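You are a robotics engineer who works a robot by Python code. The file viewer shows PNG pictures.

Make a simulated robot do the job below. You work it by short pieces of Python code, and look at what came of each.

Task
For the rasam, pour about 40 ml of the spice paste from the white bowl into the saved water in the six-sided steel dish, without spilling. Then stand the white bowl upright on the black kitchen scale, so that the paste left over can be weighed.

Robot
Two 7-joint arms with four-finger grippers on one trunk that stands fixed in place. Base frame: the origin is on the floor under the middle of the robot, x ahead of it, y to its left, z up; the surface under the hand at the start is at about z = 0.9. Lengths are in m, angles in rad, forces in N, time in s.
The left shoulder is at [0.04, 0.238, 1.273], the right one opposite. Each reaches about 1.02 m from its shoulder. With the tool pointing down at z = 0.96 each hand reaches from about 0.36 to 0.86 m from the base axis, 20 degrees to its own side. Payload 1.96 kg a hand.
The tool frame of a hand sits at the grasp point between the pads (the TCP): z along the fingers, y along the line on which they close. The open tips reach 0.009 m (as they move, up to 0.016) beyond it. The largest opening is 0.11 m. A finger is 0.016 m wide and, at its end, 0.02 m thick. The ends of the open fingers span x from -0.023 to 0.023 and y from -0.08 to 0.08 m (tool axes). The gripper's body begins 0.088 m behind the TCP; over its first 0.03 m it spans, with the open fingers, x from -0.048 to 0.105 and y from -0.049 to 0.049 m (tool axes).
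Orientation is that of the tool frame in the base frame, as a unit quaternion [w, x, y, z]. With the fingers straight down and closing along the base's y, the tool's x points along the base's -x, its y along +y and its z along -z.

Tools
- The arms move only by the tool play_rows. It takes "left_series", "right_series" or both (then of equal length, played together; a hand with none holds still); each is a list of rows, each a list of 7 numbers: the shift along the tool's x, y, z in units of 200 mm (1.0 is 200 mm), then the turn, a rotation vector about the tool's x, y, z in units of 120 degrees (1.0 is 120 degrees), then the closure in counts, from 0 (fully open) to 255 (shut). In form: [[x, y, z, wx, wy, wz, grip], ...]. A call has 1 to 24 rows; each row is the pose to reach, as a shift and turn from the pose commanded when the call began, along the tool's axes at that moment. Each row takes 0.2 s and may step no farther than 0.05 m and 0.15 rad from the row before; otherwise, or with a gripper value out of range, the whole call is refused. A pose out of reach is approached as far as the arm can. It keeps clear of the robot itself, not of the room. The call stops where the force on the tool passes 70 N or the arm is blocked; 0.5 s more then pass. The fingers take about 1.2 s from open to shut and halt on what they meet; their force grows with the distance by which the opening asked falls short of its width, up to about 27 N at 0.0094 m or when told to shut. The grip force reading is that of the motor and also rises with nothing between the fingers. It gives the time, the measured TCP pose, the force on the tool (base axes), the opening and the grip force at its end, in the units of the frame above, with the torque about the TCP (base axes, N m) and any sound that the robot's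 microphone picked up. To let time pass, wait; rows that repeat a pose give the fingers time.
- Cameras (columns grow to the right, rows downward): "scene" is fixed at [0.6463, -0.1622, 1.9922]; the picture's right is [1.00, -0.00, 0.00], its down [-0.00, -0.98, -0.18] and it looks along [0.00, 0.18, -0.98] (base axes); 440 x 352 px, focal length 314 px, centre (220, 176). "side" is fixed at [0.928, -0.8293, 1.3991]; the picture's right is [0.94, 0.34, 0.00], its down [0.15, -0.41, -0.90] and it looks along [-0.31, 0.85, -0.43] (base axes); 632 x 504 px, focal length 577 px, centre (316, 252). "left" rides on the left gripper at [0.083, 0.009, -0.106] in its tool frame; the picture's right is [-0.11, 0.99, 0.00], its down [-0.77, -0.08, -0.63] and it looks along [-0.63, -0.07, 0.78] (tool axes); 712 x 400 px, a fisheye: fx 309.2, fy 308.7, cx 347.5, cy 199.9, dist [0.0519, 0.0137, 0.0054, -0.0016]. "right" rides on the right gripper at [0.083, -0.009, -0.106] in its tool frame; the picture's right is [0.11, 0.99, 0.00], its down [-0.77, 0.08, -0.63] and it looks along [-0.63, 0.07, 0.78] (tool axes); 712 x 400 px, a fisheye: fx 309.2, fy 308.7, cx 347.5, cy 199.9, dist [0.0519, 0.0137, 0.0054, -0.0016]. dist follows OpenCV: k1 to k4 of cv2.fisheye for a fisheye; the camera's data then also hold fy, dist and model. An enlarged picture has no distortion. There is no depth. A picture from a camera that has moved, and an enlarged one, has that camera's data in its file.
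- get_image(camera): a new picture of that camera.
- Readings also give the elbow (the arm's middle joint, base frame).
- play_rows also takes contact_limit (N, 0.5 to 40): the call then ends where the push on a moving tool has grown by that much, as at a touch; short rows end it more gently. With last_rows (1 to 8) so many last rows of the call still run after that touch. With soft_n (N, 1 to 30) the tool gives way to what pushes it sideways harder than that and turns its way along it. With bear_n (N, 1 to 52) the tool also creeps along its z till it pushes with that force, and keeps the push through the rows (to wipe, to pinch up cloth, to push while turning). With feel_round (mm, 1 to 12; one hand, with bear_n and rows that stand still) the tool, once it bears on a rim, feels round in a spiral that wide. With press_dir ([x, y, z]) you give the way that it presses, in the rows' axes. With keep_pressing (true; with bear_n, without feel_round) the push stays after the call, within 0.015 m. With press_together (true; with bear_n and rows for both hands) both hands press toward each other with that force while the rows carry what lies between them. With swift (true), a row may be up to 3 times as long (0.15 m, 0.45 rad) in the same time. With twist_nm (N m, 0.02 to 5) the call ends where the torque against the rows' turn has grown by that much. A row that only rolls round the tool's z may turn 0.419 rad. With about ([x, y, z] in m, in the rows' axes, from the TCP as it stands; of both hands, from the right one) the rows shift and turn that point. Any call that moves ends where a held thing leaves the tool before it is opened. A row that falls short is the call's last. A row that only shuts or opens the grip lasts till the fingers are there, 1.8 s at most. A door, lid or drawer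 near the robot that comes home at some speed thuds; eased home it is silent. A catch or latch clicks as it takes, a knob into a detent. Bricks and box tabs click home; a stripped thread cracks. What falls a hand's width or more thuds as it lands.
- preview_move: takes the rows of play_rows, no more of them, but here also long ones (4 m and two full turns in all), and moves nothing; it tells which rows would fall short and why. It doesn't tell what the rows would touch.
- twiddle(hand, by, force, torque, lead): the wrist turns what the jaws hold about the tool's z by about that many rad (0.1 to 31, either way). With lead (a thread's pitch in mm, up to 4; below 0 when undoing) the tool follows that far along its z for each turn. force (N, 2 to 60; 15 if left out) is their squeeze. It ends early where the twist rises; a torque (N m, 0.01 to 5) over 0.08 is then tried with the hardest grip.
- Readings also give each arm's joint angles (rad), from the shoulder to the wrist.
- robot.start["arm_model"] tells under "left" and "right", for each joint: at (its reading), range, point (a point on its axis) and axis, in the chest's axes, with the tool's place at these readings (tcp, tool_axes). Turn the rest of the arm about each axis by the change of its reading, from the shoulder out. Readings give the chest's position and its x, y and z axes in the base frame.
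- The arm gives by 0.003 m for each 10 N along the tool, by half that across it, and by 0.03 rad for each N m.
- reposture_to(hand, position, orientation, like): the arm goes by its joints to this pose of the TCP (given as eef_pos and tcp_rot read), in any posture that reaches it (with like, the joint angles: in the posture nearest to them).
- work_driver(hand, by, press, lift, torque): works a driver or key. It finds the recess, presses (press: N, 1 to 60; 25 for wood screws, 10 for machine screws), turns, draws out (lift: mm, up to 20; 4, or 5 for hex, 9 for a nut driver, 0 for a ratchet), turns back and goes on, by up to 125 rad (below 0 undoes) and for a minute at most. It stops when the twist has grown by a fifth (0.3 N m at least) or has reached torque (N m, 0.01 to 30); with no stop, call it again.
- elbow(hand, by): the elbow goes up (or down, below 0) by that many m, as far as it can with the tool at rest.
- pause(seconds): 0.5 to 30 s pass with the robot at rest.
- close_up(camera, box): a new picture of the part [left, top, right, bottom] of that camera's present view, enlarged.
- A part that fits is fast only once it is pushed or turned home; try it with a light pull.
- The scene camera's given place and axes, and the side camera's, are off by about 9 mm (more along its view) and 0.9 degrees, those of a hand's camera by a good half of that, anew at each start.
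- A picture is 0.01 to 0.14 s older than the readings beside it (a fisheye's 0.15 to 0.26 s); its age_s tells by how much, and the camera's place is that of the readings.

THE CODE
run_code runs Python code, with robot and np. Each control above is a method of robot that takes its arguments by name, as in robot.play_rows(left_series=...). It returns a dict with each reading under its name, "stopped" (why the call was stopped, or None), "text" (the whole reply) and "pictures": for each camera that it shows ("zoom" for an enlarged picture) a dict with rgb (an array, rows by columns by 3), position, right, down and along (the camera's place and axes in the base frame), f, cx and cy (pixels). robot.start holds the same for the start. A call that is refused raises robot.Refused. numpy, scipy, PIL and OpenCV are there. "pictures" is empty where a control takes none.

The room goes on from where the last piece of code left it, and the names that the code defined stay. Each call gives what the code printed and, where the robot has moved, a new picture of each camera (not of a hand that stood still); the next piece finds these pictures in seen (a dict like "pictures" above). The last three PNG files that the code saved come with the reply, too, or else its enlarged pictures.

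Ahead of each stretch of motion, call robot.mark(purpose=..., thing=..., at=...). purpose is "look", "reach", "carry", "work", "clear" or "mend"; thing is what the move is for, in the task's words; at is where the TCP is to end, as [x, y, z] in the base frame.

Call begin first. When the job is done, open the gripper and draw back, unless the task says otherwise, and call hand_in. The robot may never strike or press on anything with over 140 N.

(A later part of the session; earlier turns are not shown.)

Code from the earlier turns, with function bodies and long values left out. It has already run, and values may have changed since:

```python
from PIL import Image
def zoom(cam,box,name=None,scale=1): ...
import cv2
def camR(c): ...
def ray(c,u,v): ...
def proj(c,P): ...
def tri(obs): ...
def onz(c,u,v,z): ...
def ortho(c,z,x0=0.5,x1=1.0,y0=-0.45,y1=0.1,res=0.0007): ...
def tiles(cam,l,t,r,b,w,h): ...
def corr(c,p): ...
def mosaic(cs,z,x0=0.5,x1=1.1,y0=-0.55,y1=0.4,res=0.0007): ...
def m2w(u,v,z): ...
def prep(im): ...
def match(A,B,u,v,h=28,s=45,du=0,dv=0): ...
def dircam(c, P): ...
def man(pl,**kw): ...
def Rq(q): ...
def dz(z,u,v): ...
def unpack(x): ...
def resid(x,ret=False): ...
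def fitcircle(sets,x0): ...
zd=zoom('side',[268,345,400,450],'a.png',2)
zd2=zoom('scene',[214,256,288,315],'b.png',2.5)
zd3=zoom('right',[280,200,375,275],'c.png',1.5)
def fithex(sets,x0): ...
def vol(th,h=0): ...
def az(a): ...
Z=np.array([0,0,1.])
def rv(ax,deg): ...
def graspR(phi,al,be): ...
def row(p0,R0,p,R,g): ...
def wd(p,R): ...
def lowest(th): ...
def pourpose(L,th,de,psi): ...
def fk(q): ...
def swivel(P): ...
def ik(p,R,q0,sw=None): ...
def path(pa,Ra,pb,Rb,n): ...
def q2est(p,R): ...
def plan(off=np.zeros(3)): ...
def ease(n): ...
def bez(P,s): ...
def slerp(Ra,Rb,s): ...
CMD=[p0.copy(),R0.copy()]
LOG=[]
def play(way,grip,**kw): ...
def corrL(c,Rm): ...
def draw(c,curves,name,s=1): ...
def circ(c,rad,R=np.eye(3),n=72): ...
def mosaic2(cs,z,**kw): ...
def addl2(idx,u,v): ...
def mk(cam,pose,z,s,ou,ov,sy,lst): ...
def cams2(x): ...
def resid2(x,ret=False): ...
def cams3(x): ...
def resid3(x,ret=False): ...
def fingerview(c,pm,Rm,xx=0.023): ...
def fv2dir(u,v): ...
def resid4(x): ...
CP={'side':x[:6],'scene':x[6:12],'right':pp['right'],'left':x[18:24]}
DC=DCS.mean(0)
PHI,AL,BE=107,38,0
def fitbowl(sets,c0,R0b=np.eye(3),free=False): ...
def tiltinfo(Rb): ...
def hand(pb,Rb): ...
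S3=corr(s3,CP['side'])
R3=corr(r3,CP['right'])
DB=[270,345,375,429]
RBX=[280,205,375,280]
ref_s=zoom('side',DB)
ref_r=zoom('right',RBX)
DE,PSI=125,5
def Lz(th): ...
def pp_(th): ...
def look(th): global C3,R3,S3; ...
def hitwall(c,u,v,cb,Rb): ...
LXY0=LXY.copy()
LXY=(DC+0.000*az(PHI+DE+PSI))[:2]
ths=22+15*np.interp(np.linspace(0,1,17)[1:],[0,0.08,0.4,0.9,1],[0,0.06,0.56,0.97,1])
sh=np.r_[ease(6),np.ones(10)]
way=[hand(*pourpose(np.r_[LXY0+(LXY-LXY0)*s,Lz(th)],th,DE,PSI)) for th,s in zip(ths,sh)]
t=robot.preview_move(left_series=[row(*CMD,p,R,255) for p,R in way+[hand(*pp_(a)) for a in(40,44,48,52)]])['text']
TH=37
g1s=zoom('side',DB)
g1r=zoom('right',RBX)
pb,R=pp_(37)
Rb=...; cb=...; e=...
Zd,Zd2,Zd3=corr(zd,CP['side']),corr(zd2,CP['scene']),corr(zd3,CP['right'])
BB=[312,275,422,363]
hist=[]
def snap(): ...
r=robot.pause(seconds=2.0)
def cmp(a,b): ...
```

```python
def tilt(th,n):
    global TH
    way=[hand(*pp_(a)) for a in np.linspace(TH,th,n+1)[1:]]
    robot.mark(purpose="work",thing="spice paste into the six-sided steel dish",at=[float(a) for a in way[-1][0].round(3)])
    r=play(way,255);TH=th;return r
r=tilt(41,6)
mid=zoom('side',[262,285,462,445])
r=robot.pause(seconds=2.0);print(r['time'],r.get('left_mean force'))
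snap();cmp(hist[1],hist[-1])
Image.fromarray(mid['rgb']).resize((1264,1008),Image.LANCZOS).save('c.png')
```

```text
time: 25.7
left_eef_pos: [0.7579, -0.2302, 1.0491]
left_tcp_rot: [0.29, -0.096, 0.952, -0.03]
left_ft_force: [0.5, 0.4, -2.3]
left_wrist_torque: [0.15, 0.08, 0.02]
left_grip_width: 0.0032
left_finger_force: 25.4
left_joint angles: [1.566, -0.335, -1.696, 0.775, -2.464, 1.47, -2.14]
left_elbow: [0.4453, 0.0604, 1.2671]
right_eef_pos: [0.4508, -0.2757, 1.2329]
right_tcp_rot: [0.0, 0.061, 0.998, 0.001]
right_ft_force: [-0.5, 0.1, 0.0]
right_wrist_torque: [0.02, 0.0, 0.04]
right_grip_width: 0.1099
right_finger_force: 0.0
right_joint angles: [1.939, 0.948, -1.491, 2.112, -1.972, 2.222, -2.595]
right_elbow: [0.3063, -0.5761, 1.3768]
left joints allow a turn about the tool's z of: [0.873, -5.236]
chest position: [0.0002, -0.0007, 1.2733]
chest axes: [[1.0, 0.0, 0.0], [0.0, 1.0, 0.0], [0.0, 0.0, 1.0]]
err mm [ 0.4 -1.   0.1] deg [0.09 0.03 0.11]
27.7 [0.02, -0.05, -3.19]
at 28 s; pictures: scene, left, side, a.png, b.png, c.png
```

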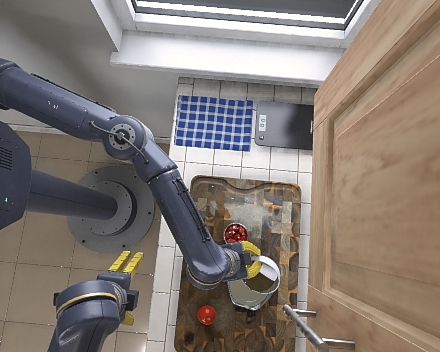

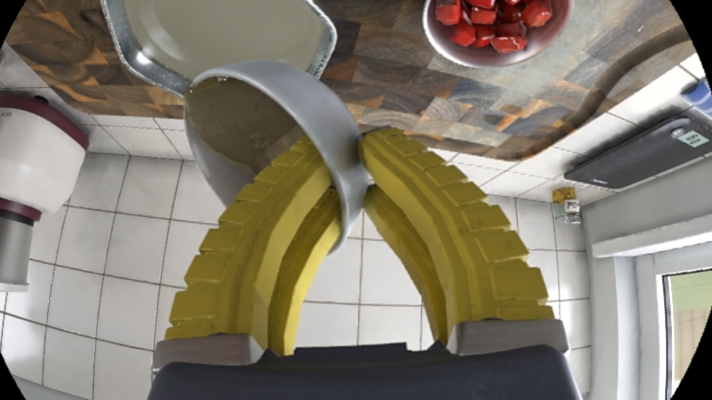

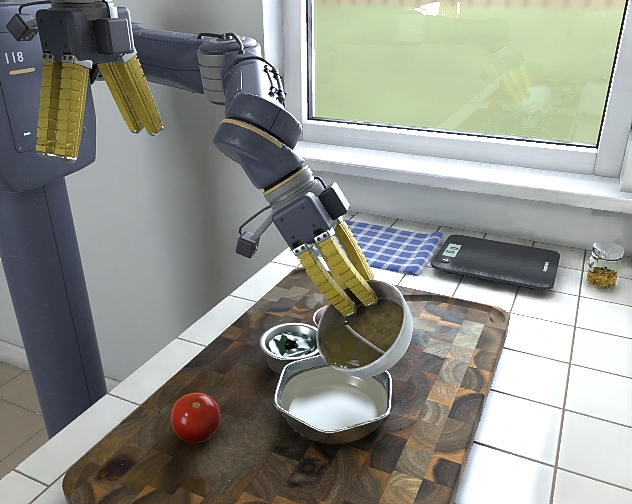

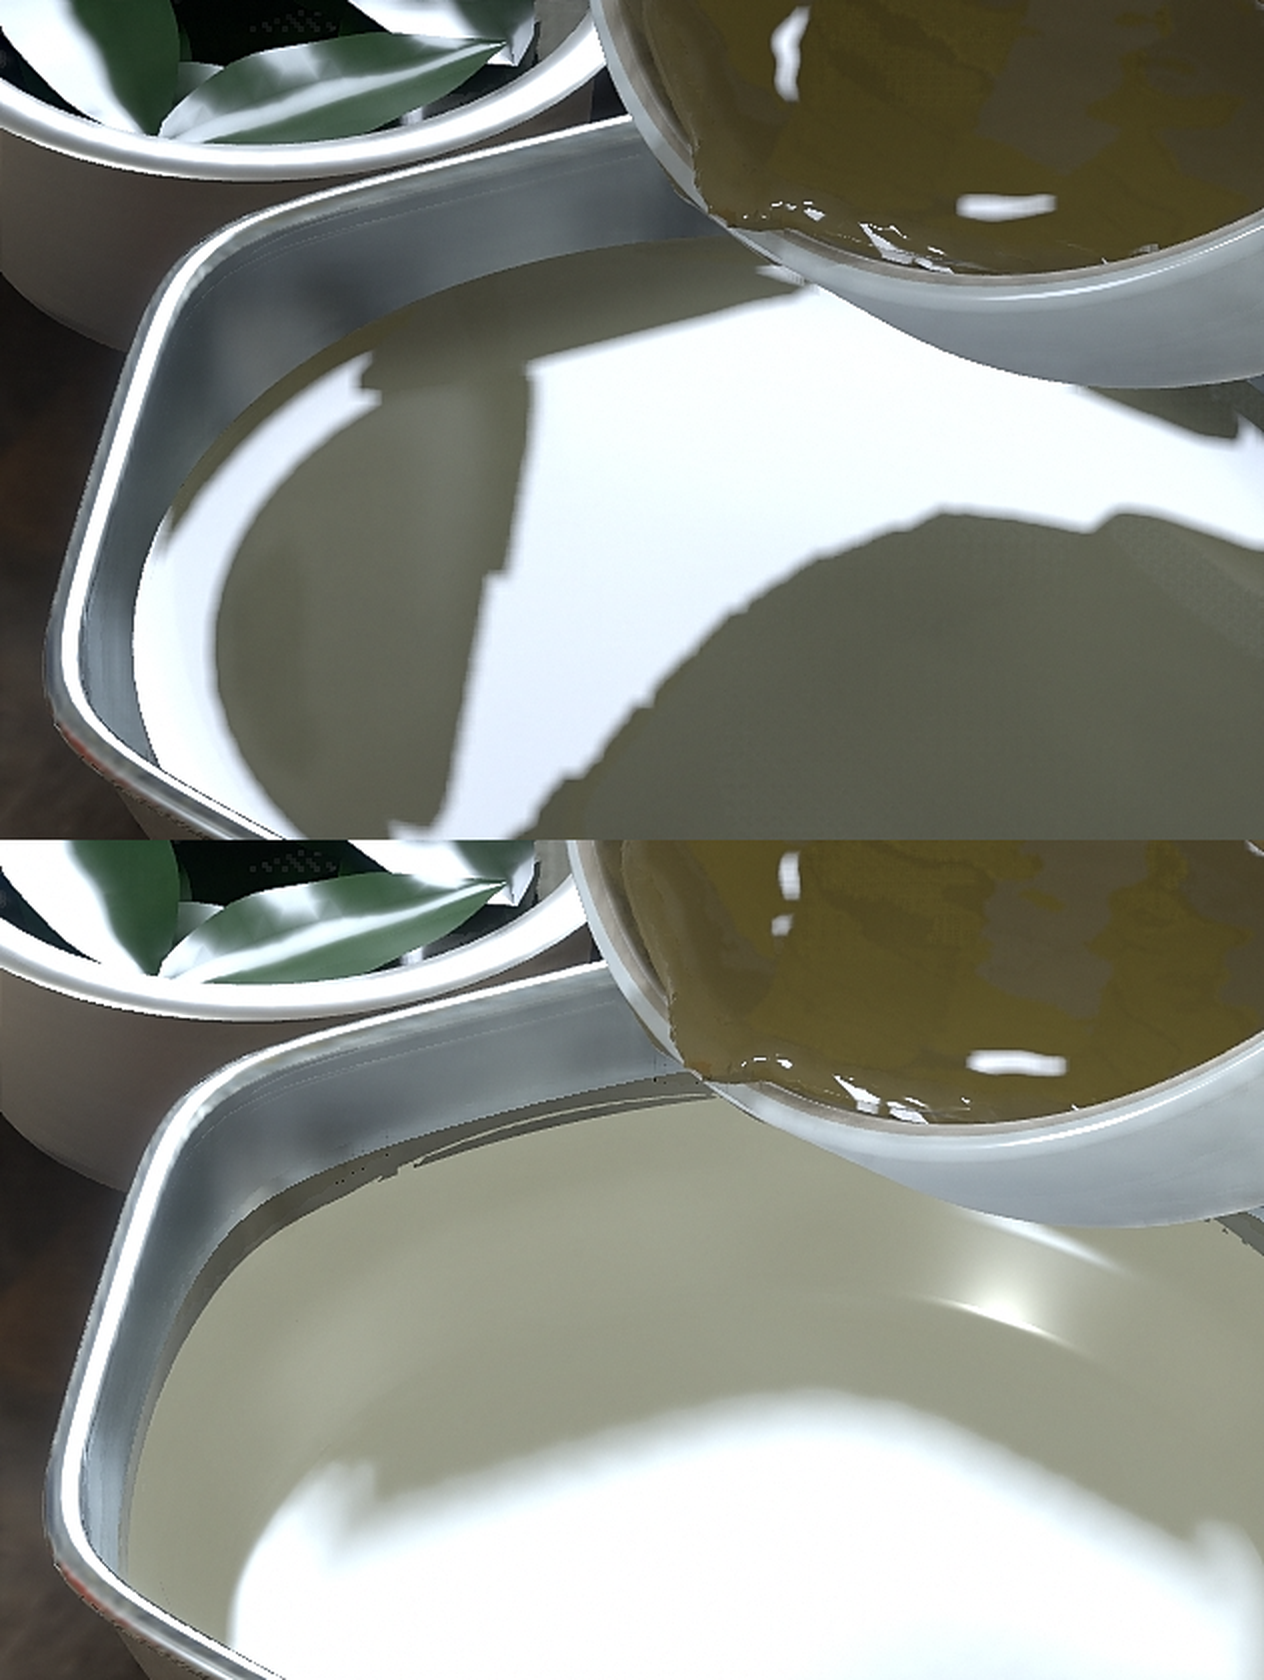

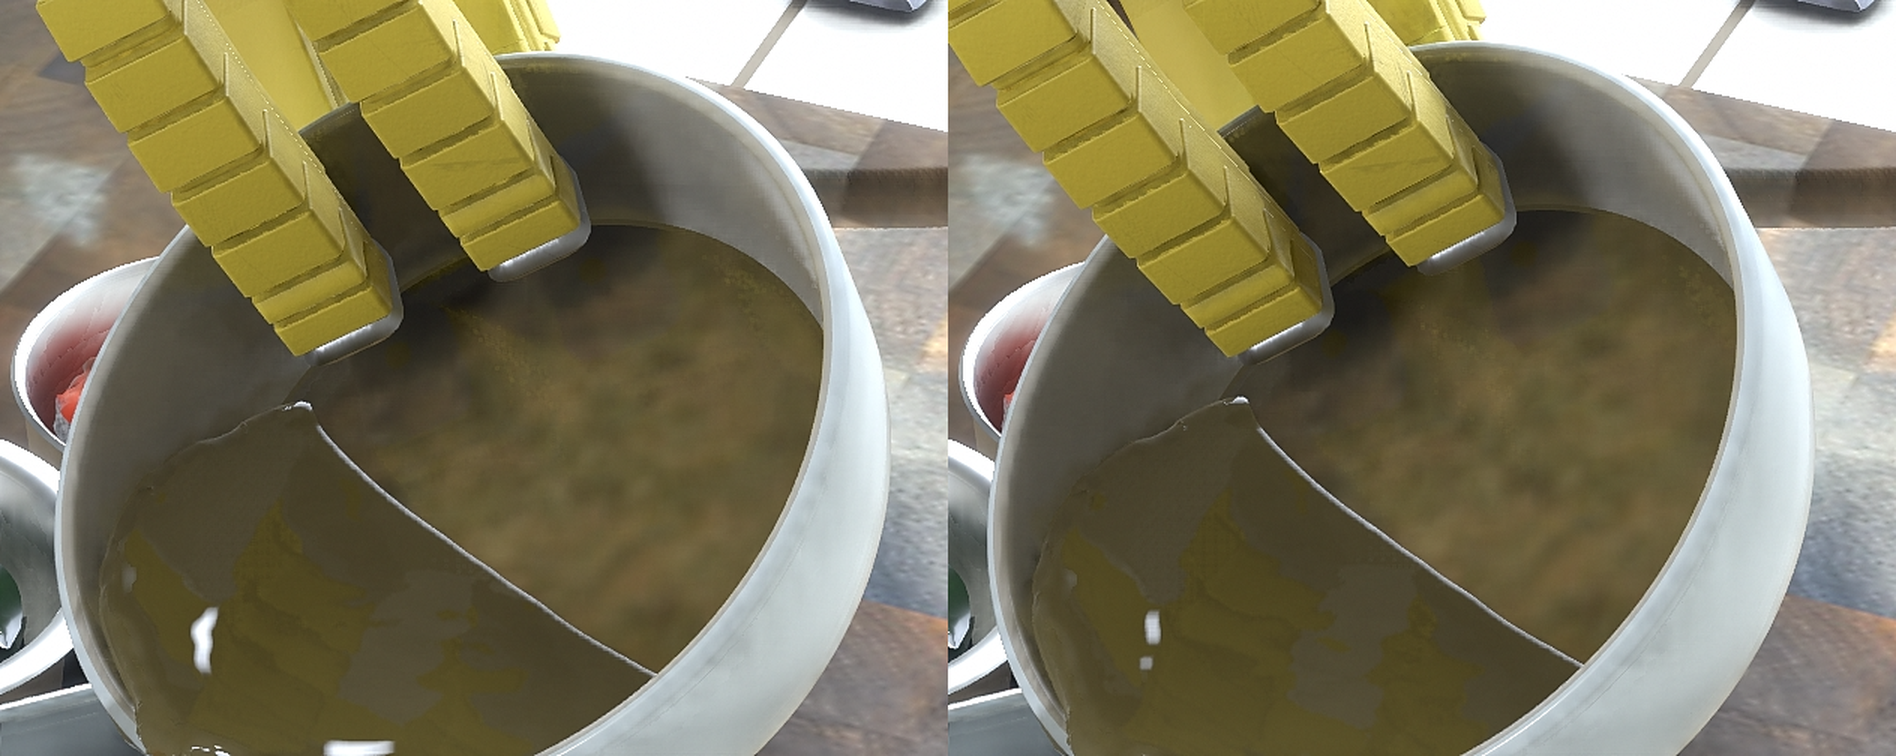

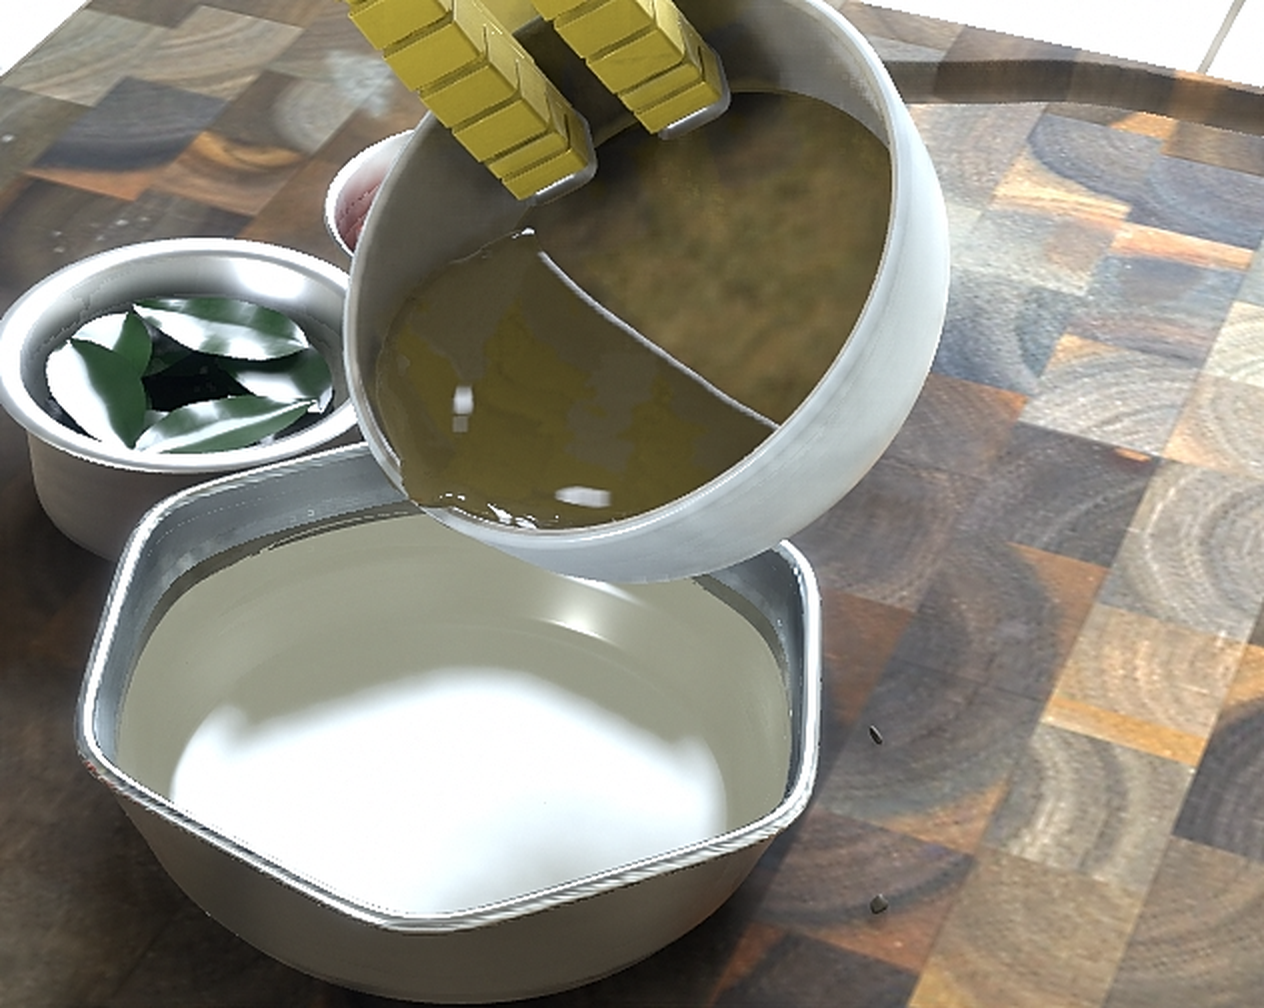

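```python
def edge(z):
    im=cv2.GaussianBlur(z['rgb'].astype(np.float32),(0,0),0.8);ch=np.log(im[...,2]+1)-np.log(im[...,0]+1);ys=[]
    for u in range(235,296,4):
        c=ch[:,u-1:u+2].mean(1);y0=int(round(134-(u-265)*0.24));top=np.median(c[y0-36:y0-26]);thr=top-0.10
        k=y0-26
        while k<y0+14 and not(c[k]<thr and c[k+1]<thr): k+=1
        ys.append(k-(thr-c[k])/(c[k-1]-c[k]+1e-6)+(u-265)*0.24)
    return float(np.median(ys))
def stream(z):
    im=z['rgb'][175:260,280:400].astype(np.float32);return float((im[...,2]<0.72*im[...,0]).sum(1).mean())
for z in[ref_s,g1s]+[h['dish'] for h in hist]: print(round(edge(z),2),stream(z))
E0=edge(ref_s)
Rs=corr(ref_s,CP['side']);P0=onz(Rs,265,E0,0.956);d=P0-DC;d[2]=0;rad=np.linalg.norm(d);print(P0,rad,np.degrees(np.arctan2(d[1],d[0])))
for sl in(0,0.1,0.2):
    uv=proj(Rs,P0+0.001*(Z+sl*d/rad))[0];print(sl,uv[1]+(uv[0]-265)*0.24-E0)
Pr=onz(Rs,265,81,0.968)-DC;print('rim inner',np.hypot(*Pr[:2]))
for k in(0,0.6,1.0,1.4):
    q=np.array(LOG[-1]['left_joint angles']);w=[]
    for th in range(44,72,3):
        p,R=hand(*pourpose(np.r_[LXY,Lz(min(th,50))],th,DE,5-k*(th-41)));q,e=ik(p,R,q);w.append((p,R))
        if th in(50,59,68): print('  ',th,q.round(2),fk(q)[2][5].round(3),round(wd(p,R),3))
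    print(k,robot.preview_move(left_series=[row(*CMD,p,R,255) for p,R in w])['text'])
```

```text
132.87 0.0
130.39 0.0
130.35 0.0
130.83 0.0
132.81 0.0
[ 0.7137279  -0.27076268  0.956     ] 0.062223275471524266 132.21091644749308
0 -3.9115458884213012
0.1 -4.218204366001345
0.2 -4.524792778606013
rim inner 0.06389719784828438
   50 [ 1.59 -0.4  -1.79  0.74 -2.53  1.53 -2.15] [ 0.61  -0.26   1.229] 0.758
   59 [ 1.6  -0.48 -1.89  0.68 -2.58  1.59 -2.18] [ 0.59  -0.29   1.221] 0.764
   68 [ 1.6  -0.58 -1.99  0.58 -2.63  1.64 -2.24] [ 0.571 -0.319  1.208] 0.772
0 left hand would fall short: row 5, 6, 7, 8, 9, 10 (row 5: joint 2, 5 at its end (1 is at the shoulder); short by 0.004 m and 0.052 rad; no clear posture reaches the last pose from here; it does with the tool turned by [-0.157, 0.017, -0.209] rad about the base axes)
   50 [ 1.58 -0.37 -1.77  0.78 -2.52  1.46 -2.2 ] [ 0.616 -0.246  1.229] 0.754
   59 [ 1.61 -0.39 -1.85  0.81 -2.58  1.45 -2.23] [ 0.598 -0.259  1.221] 0.749
   68 [ 1.63 -0.4  -1.93  0.88 -2.66  1.44 -2.23] [ 0.578 -0.268  1.208] 0.741
0.6 every row is in reach
   50 [ 1.58 -0.35 -1.76  0.79 -2.51  1.41 -2.24] [ 0.621 -0.237  1.229] 0.752
   59 [ 1.6  -0.34 -1.82  0.86 -2.57  1.35 -2.29] [ 0.607 -0.24   1.221] 0.743
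   68 [ 1.61 -0.31 -1.87  0.96 -2.67  1.28 -2.29] [ 0.59  -0.235  1.208] 0.729
1.0 every row is in reach
   50 [ 1.57 -0.33 -1.74  0.8  -2.49  1.37 -2.29] [ 0.626 -0.229  1.229] 0.751
   59 [ 1.58 -0.3  -1.78  0.89 -2.54  1.25 -2.38] [ 0.617 -0.222  1.221] 0.74
   68 [ 1.58 -0.24 -1.81  0.99 -2.63  1.1  -2.41] [ 0.609 -0.206  1.208] 0.724
1.4 every row is in reach
at 28 s; pictures: scene, side
```

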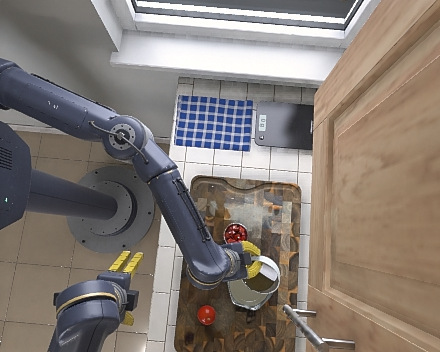

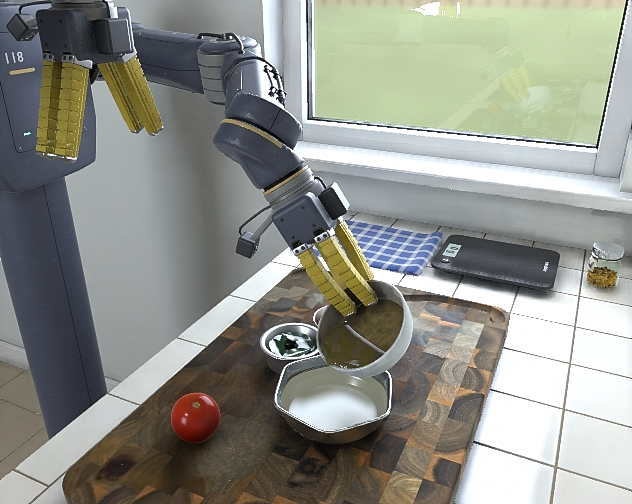

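```python
def pp_(th): return pourpose(np.r_[LXY,Lz(min(th,50))],th,DE,PSI-0.8*max(th-41,0))
def qtilt(th,n):
    global TH
    way=[hand(*pp_(a)) for a in np.linspace(TH,th,n+1)[1:]]
    r=robot.play_rows(left_series=[[float(a) for a in row(*CMD,p,R,255)] for p,R in way])
    LOG.append(r);assert not r['stopped'],r['text']
    CMD[:]=way[-1];TH=th;return r
GZ=[]
def gauge(r):
    z=zoom('side',DB);ml=(130.5-edge(z))*3.0;s=stream(z);GZ.append((r['time'],TH,ml,s,z))
    print(r['time'],TH,'ml',round(ml,1),'stream',round(s,1),r.get('left_mean force'));return ml,s
def sheet(items,name='a.png'):
    ims=[]
    for t,th,ml,s,z in items:
        im=z['rgb'][:400,60:560].copy();cv2.putText(im,f'{t} {th} {ml:.0f}',(5,390),0,0.8,(255,0,0),2);ims.append(im)
    while len(ims)%3: ims.append(ims[0]*0)
    Image.fromarray(np.vstack([np.hstack(ims[i:i+3]) for i in range(0,len(ims),3)])).save(name)
robot.mark(purpose="work",thing="spice paste into the six-sided steel dish",at=[float(a) for a in hand(*pp_(49))[0].round(3)])
for th in(43,45,47,49):
    ml,s=gauge(qtilt(th,4))
    if ml>4 or s>2: break
prev=ml
for i in range(8):
    if ml>30: gauge(qtilt(28,4));break
    ml,s=gauge(robot.pause(seconds=0.5))
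    if ml-prev<0.4 and i>0: break
    prev=ml
sheet(GZ[-12:]);snap()
zoom('side',[262,285,462,445],'c.png',2)
```

```text
28.8 43 ml -7.3 stream 0.0 None
29.9 45 ml -6.9 stream 2.9 None
30.5 45 ml 1.0 stream 0.0 [-0.05, 0.01, -3.16]
31.1 45 ml 1.2 stream 0.6 [-0.04, 0.38, -2.77]
at 32 s; pictures: scene, left, side, a.png, c.png
```

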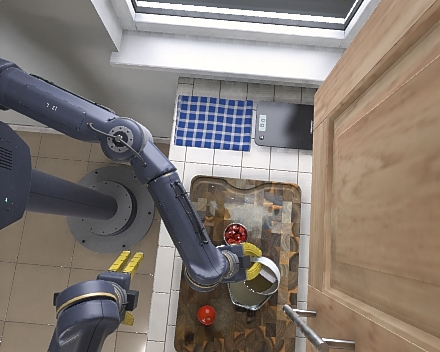

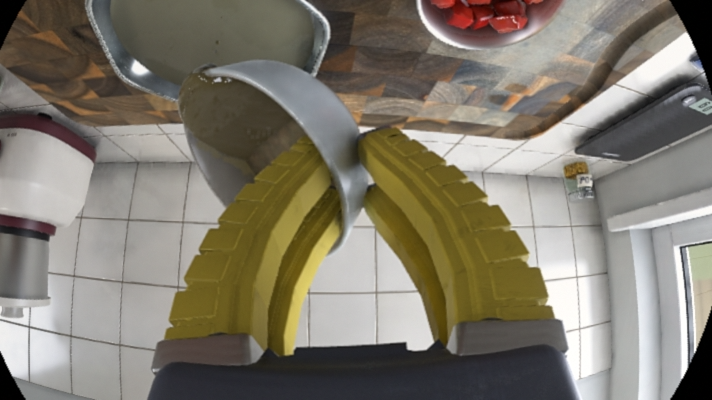

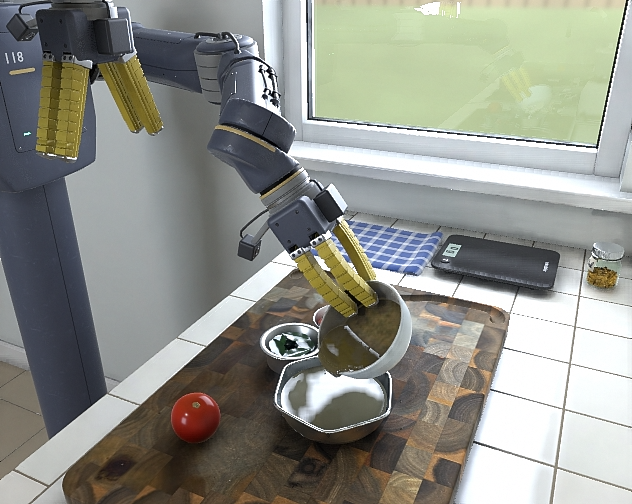

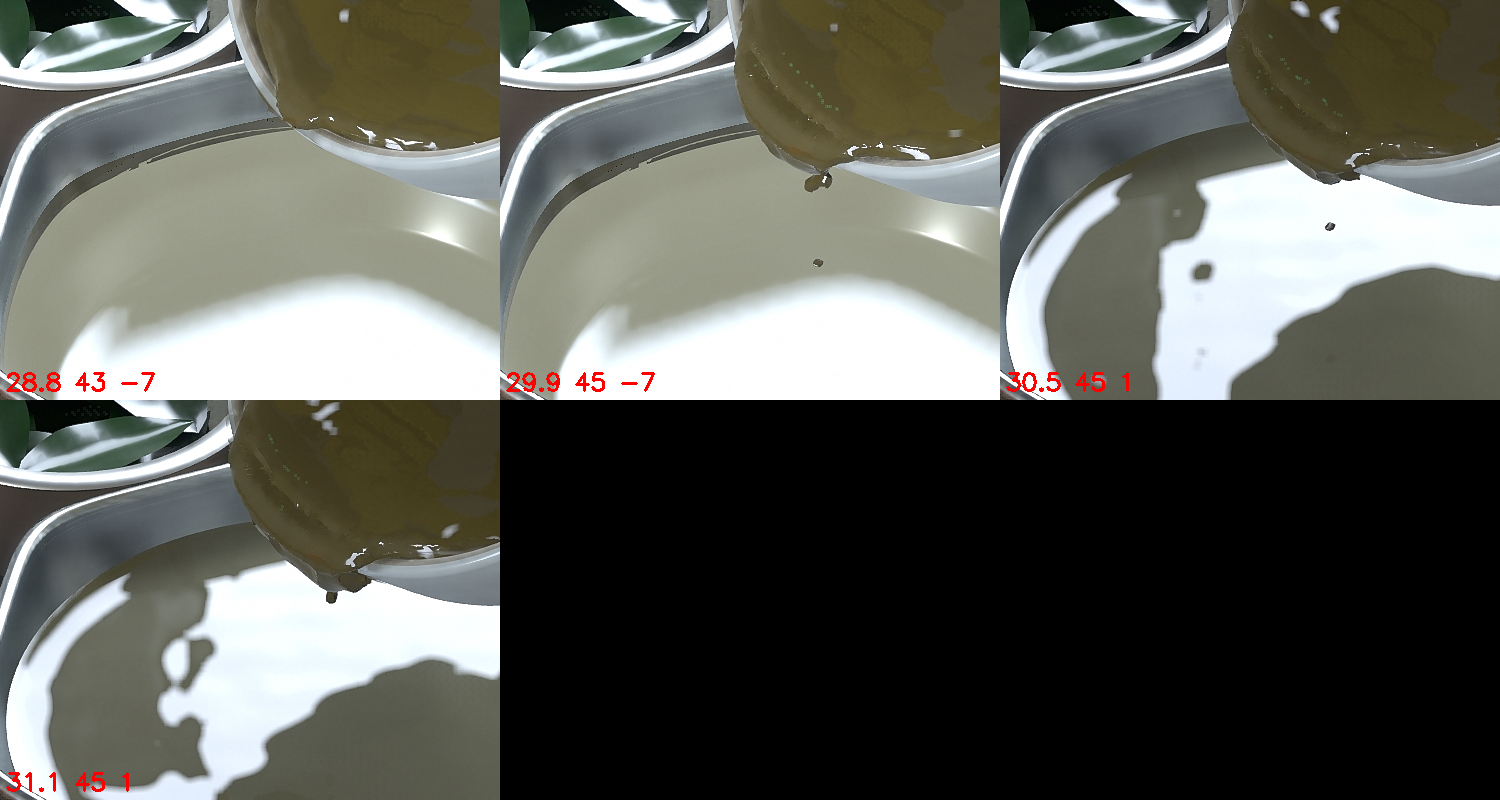

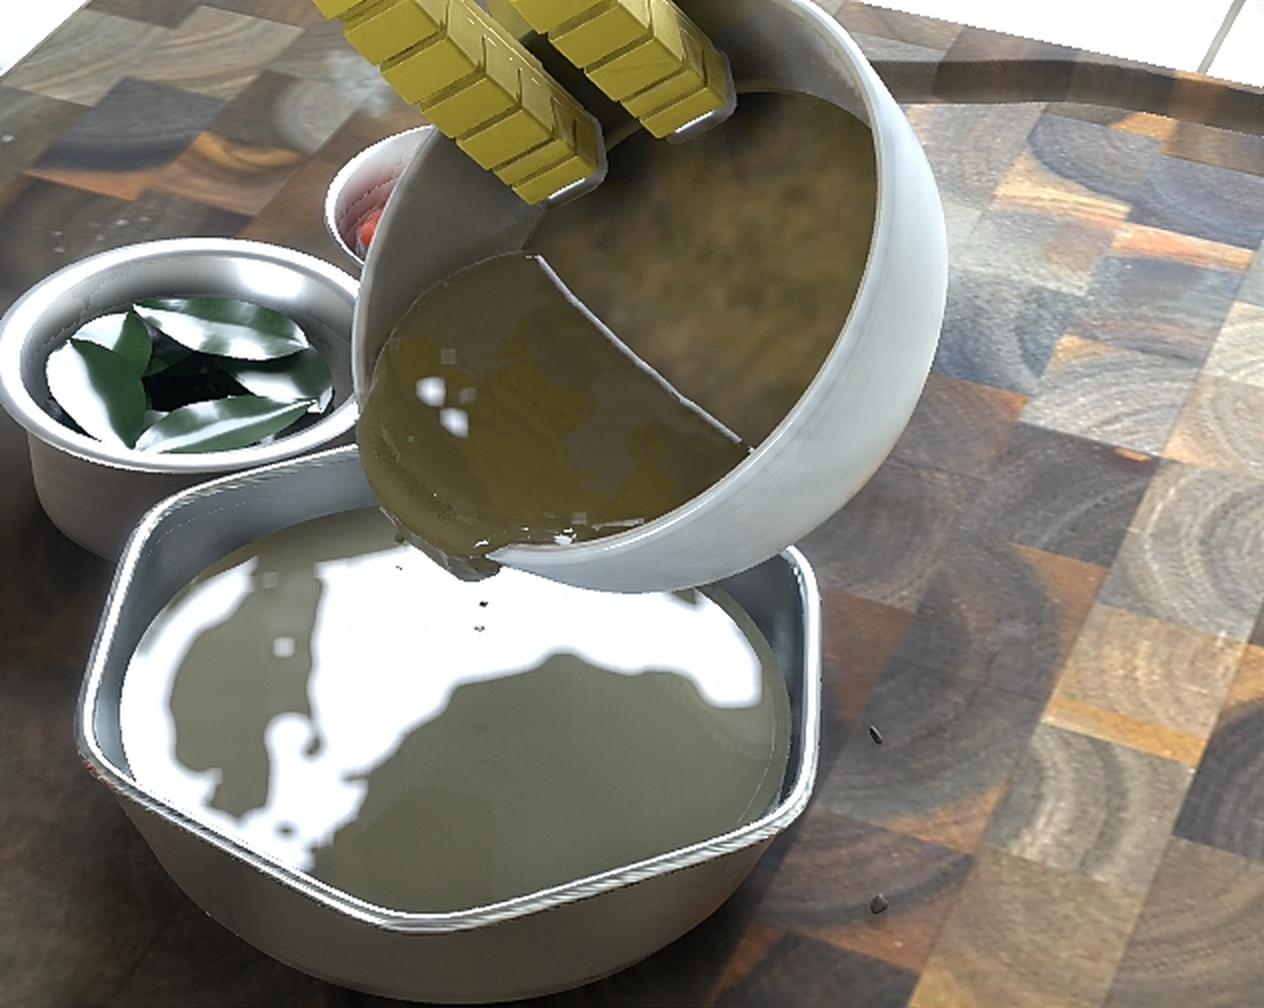

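```python
robot.mark(purpose="work",thing="spice paste into the six-sided steel dish",at=[float(a) for a in hand(*pp_(53))[0].round(3)])
n0=len(GZ)
def rate(k=2):
    a=GZ[-k-1:];return np.polyfit([g[0] for g in a],[g[2] for g in a],1)[0]
ml,s=gauge(qtilt(47,4))
for i in range(10):
    q_=rate(1)
    if ml+0.8*q_>36: gauge(qtilt(28,4));break
    if ml>12 and ml+5*q_<38: break
    if q_<2.0 and TH<55: ml,s=gauge(qtilt(TH+2,4))
    else: ml,s=gauge(robot.pause(seconds=0.5))
sheet(GZ[n0:][-12:]);snap()
zoom('side',[262,285,462,445],'c.png',2)
```

```text
32.8 47 ml 6.7 stream 0.2 None
33.4 47 ml 8.7 stream 0.0 [0.14, -0.09, -2.97]
34.0 47 ml 10.9 stream 0.1 [0.14, 0.28, -3.08]
34.6 47 ml 13.7 stream 0.1 [-0.3, -0.18, -2.89]
at 35 s; pictures: scene, side, a.png, c.png
```

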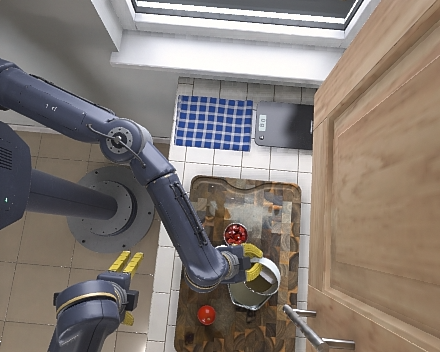

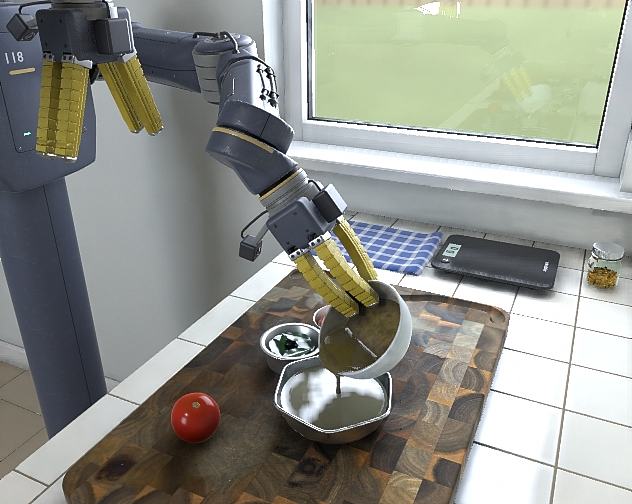

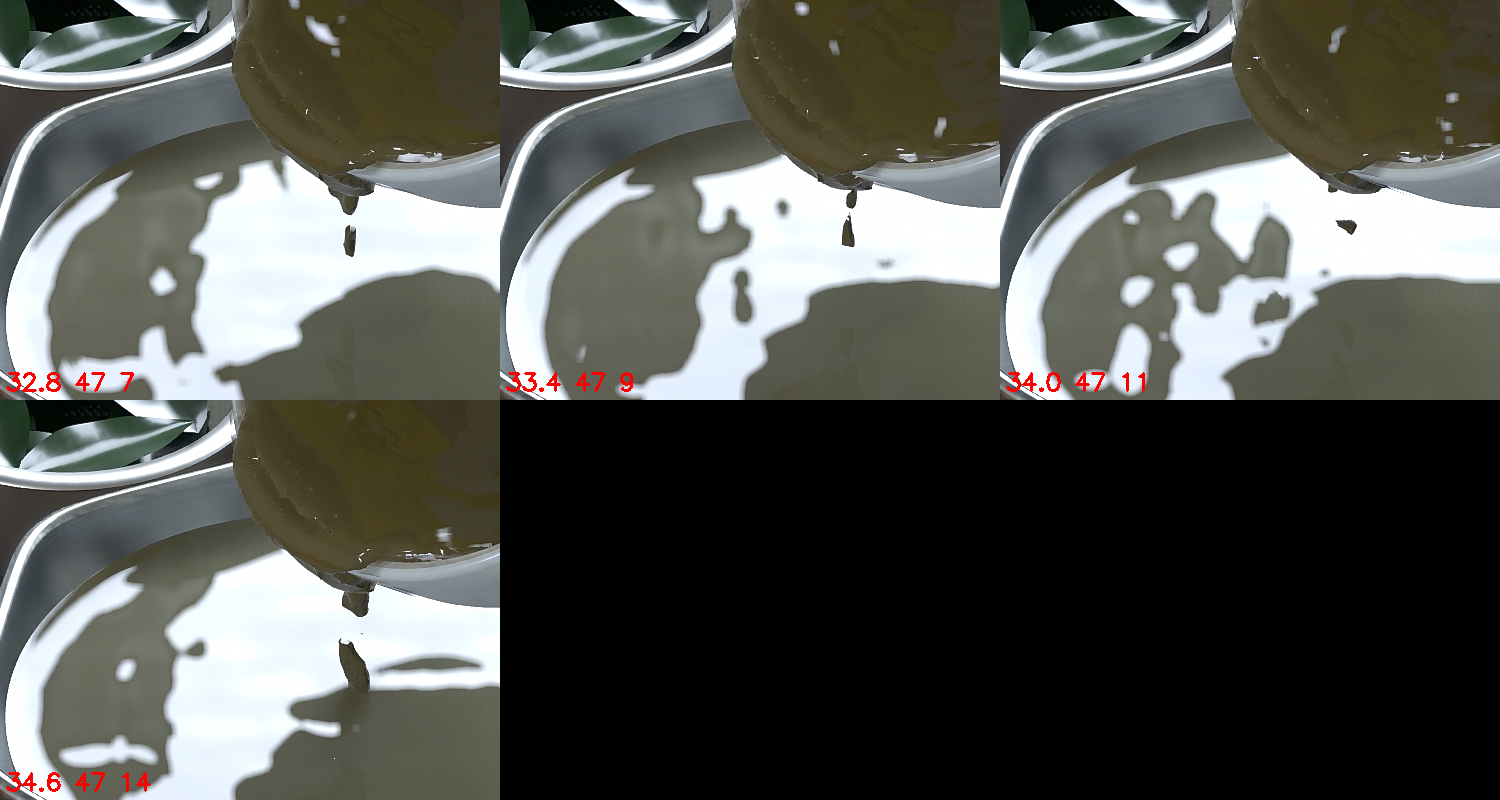

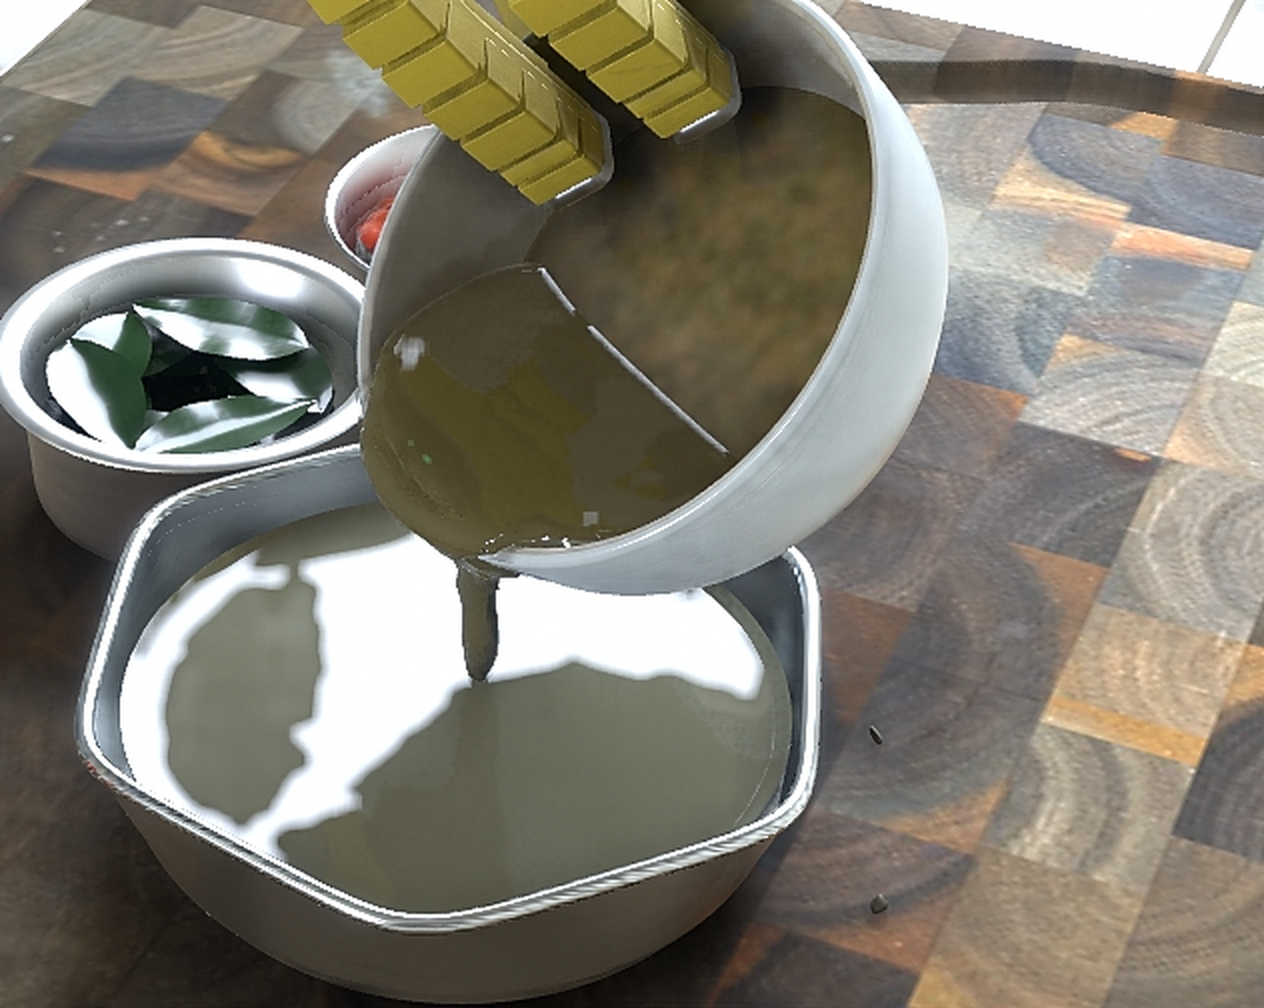

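```python
n0=len(GZ)
ml,s=gauge(qtilt(48,3))
for i in range(22):
    q_=float(np.clip(rate(2),0,8))
    if ml+0.9*q_>39.5: break
    if q_<(2.5 if ml<33 else 1.2) and TH<58: ml,s=gauge(qtilt(TH+1,2))
    else: ml,s=gauge(robot.pause(seconds=0.5))
gauge(qtilt(26,6))
gauge(robot.pause(seconds=1.5))
sheet(GZ[n0:][-12:]);snap()
zoom('side',[262,285,462,445],'c.png',2)
```

```text
39.8 48 ml 21.5 stream 0.4 None
40.7 49 ml 23.2 stream 0.8 None
41.7 50 ml 24.8 stream 11.9 None
42.3 51 ml 25.9 stream 2.3 None
43.1 52 ml 27.2 stream 2.0 None
43.9 53 ml 30.4 stream 3.7 None
44.5 53 ml 31.8 stream 3.2 [0.21, -0.31, -2.93]
45.1 53 ml 32.4 stream 10.7 [-0.13, 0.3, -2.77]
45.9 54 ml 33.0 stream 0.4 None
46.8 55 ml 34.7 stream 0.2 None
47.4 55 ml 36.2 stream 0.0 [0.06, 0.08, -2.92]
48.0 55 ml 38.6 stream 0.0 [-0.18, -0.12, -2.78]
49.9 26 ml 39.0 stream 0.0 None
51.5 26 ml 40.5 stream 0.0 [0.01, -0.03, -2.69]
at 52 s; pictures: scene, left, side, a.png, c.png
```

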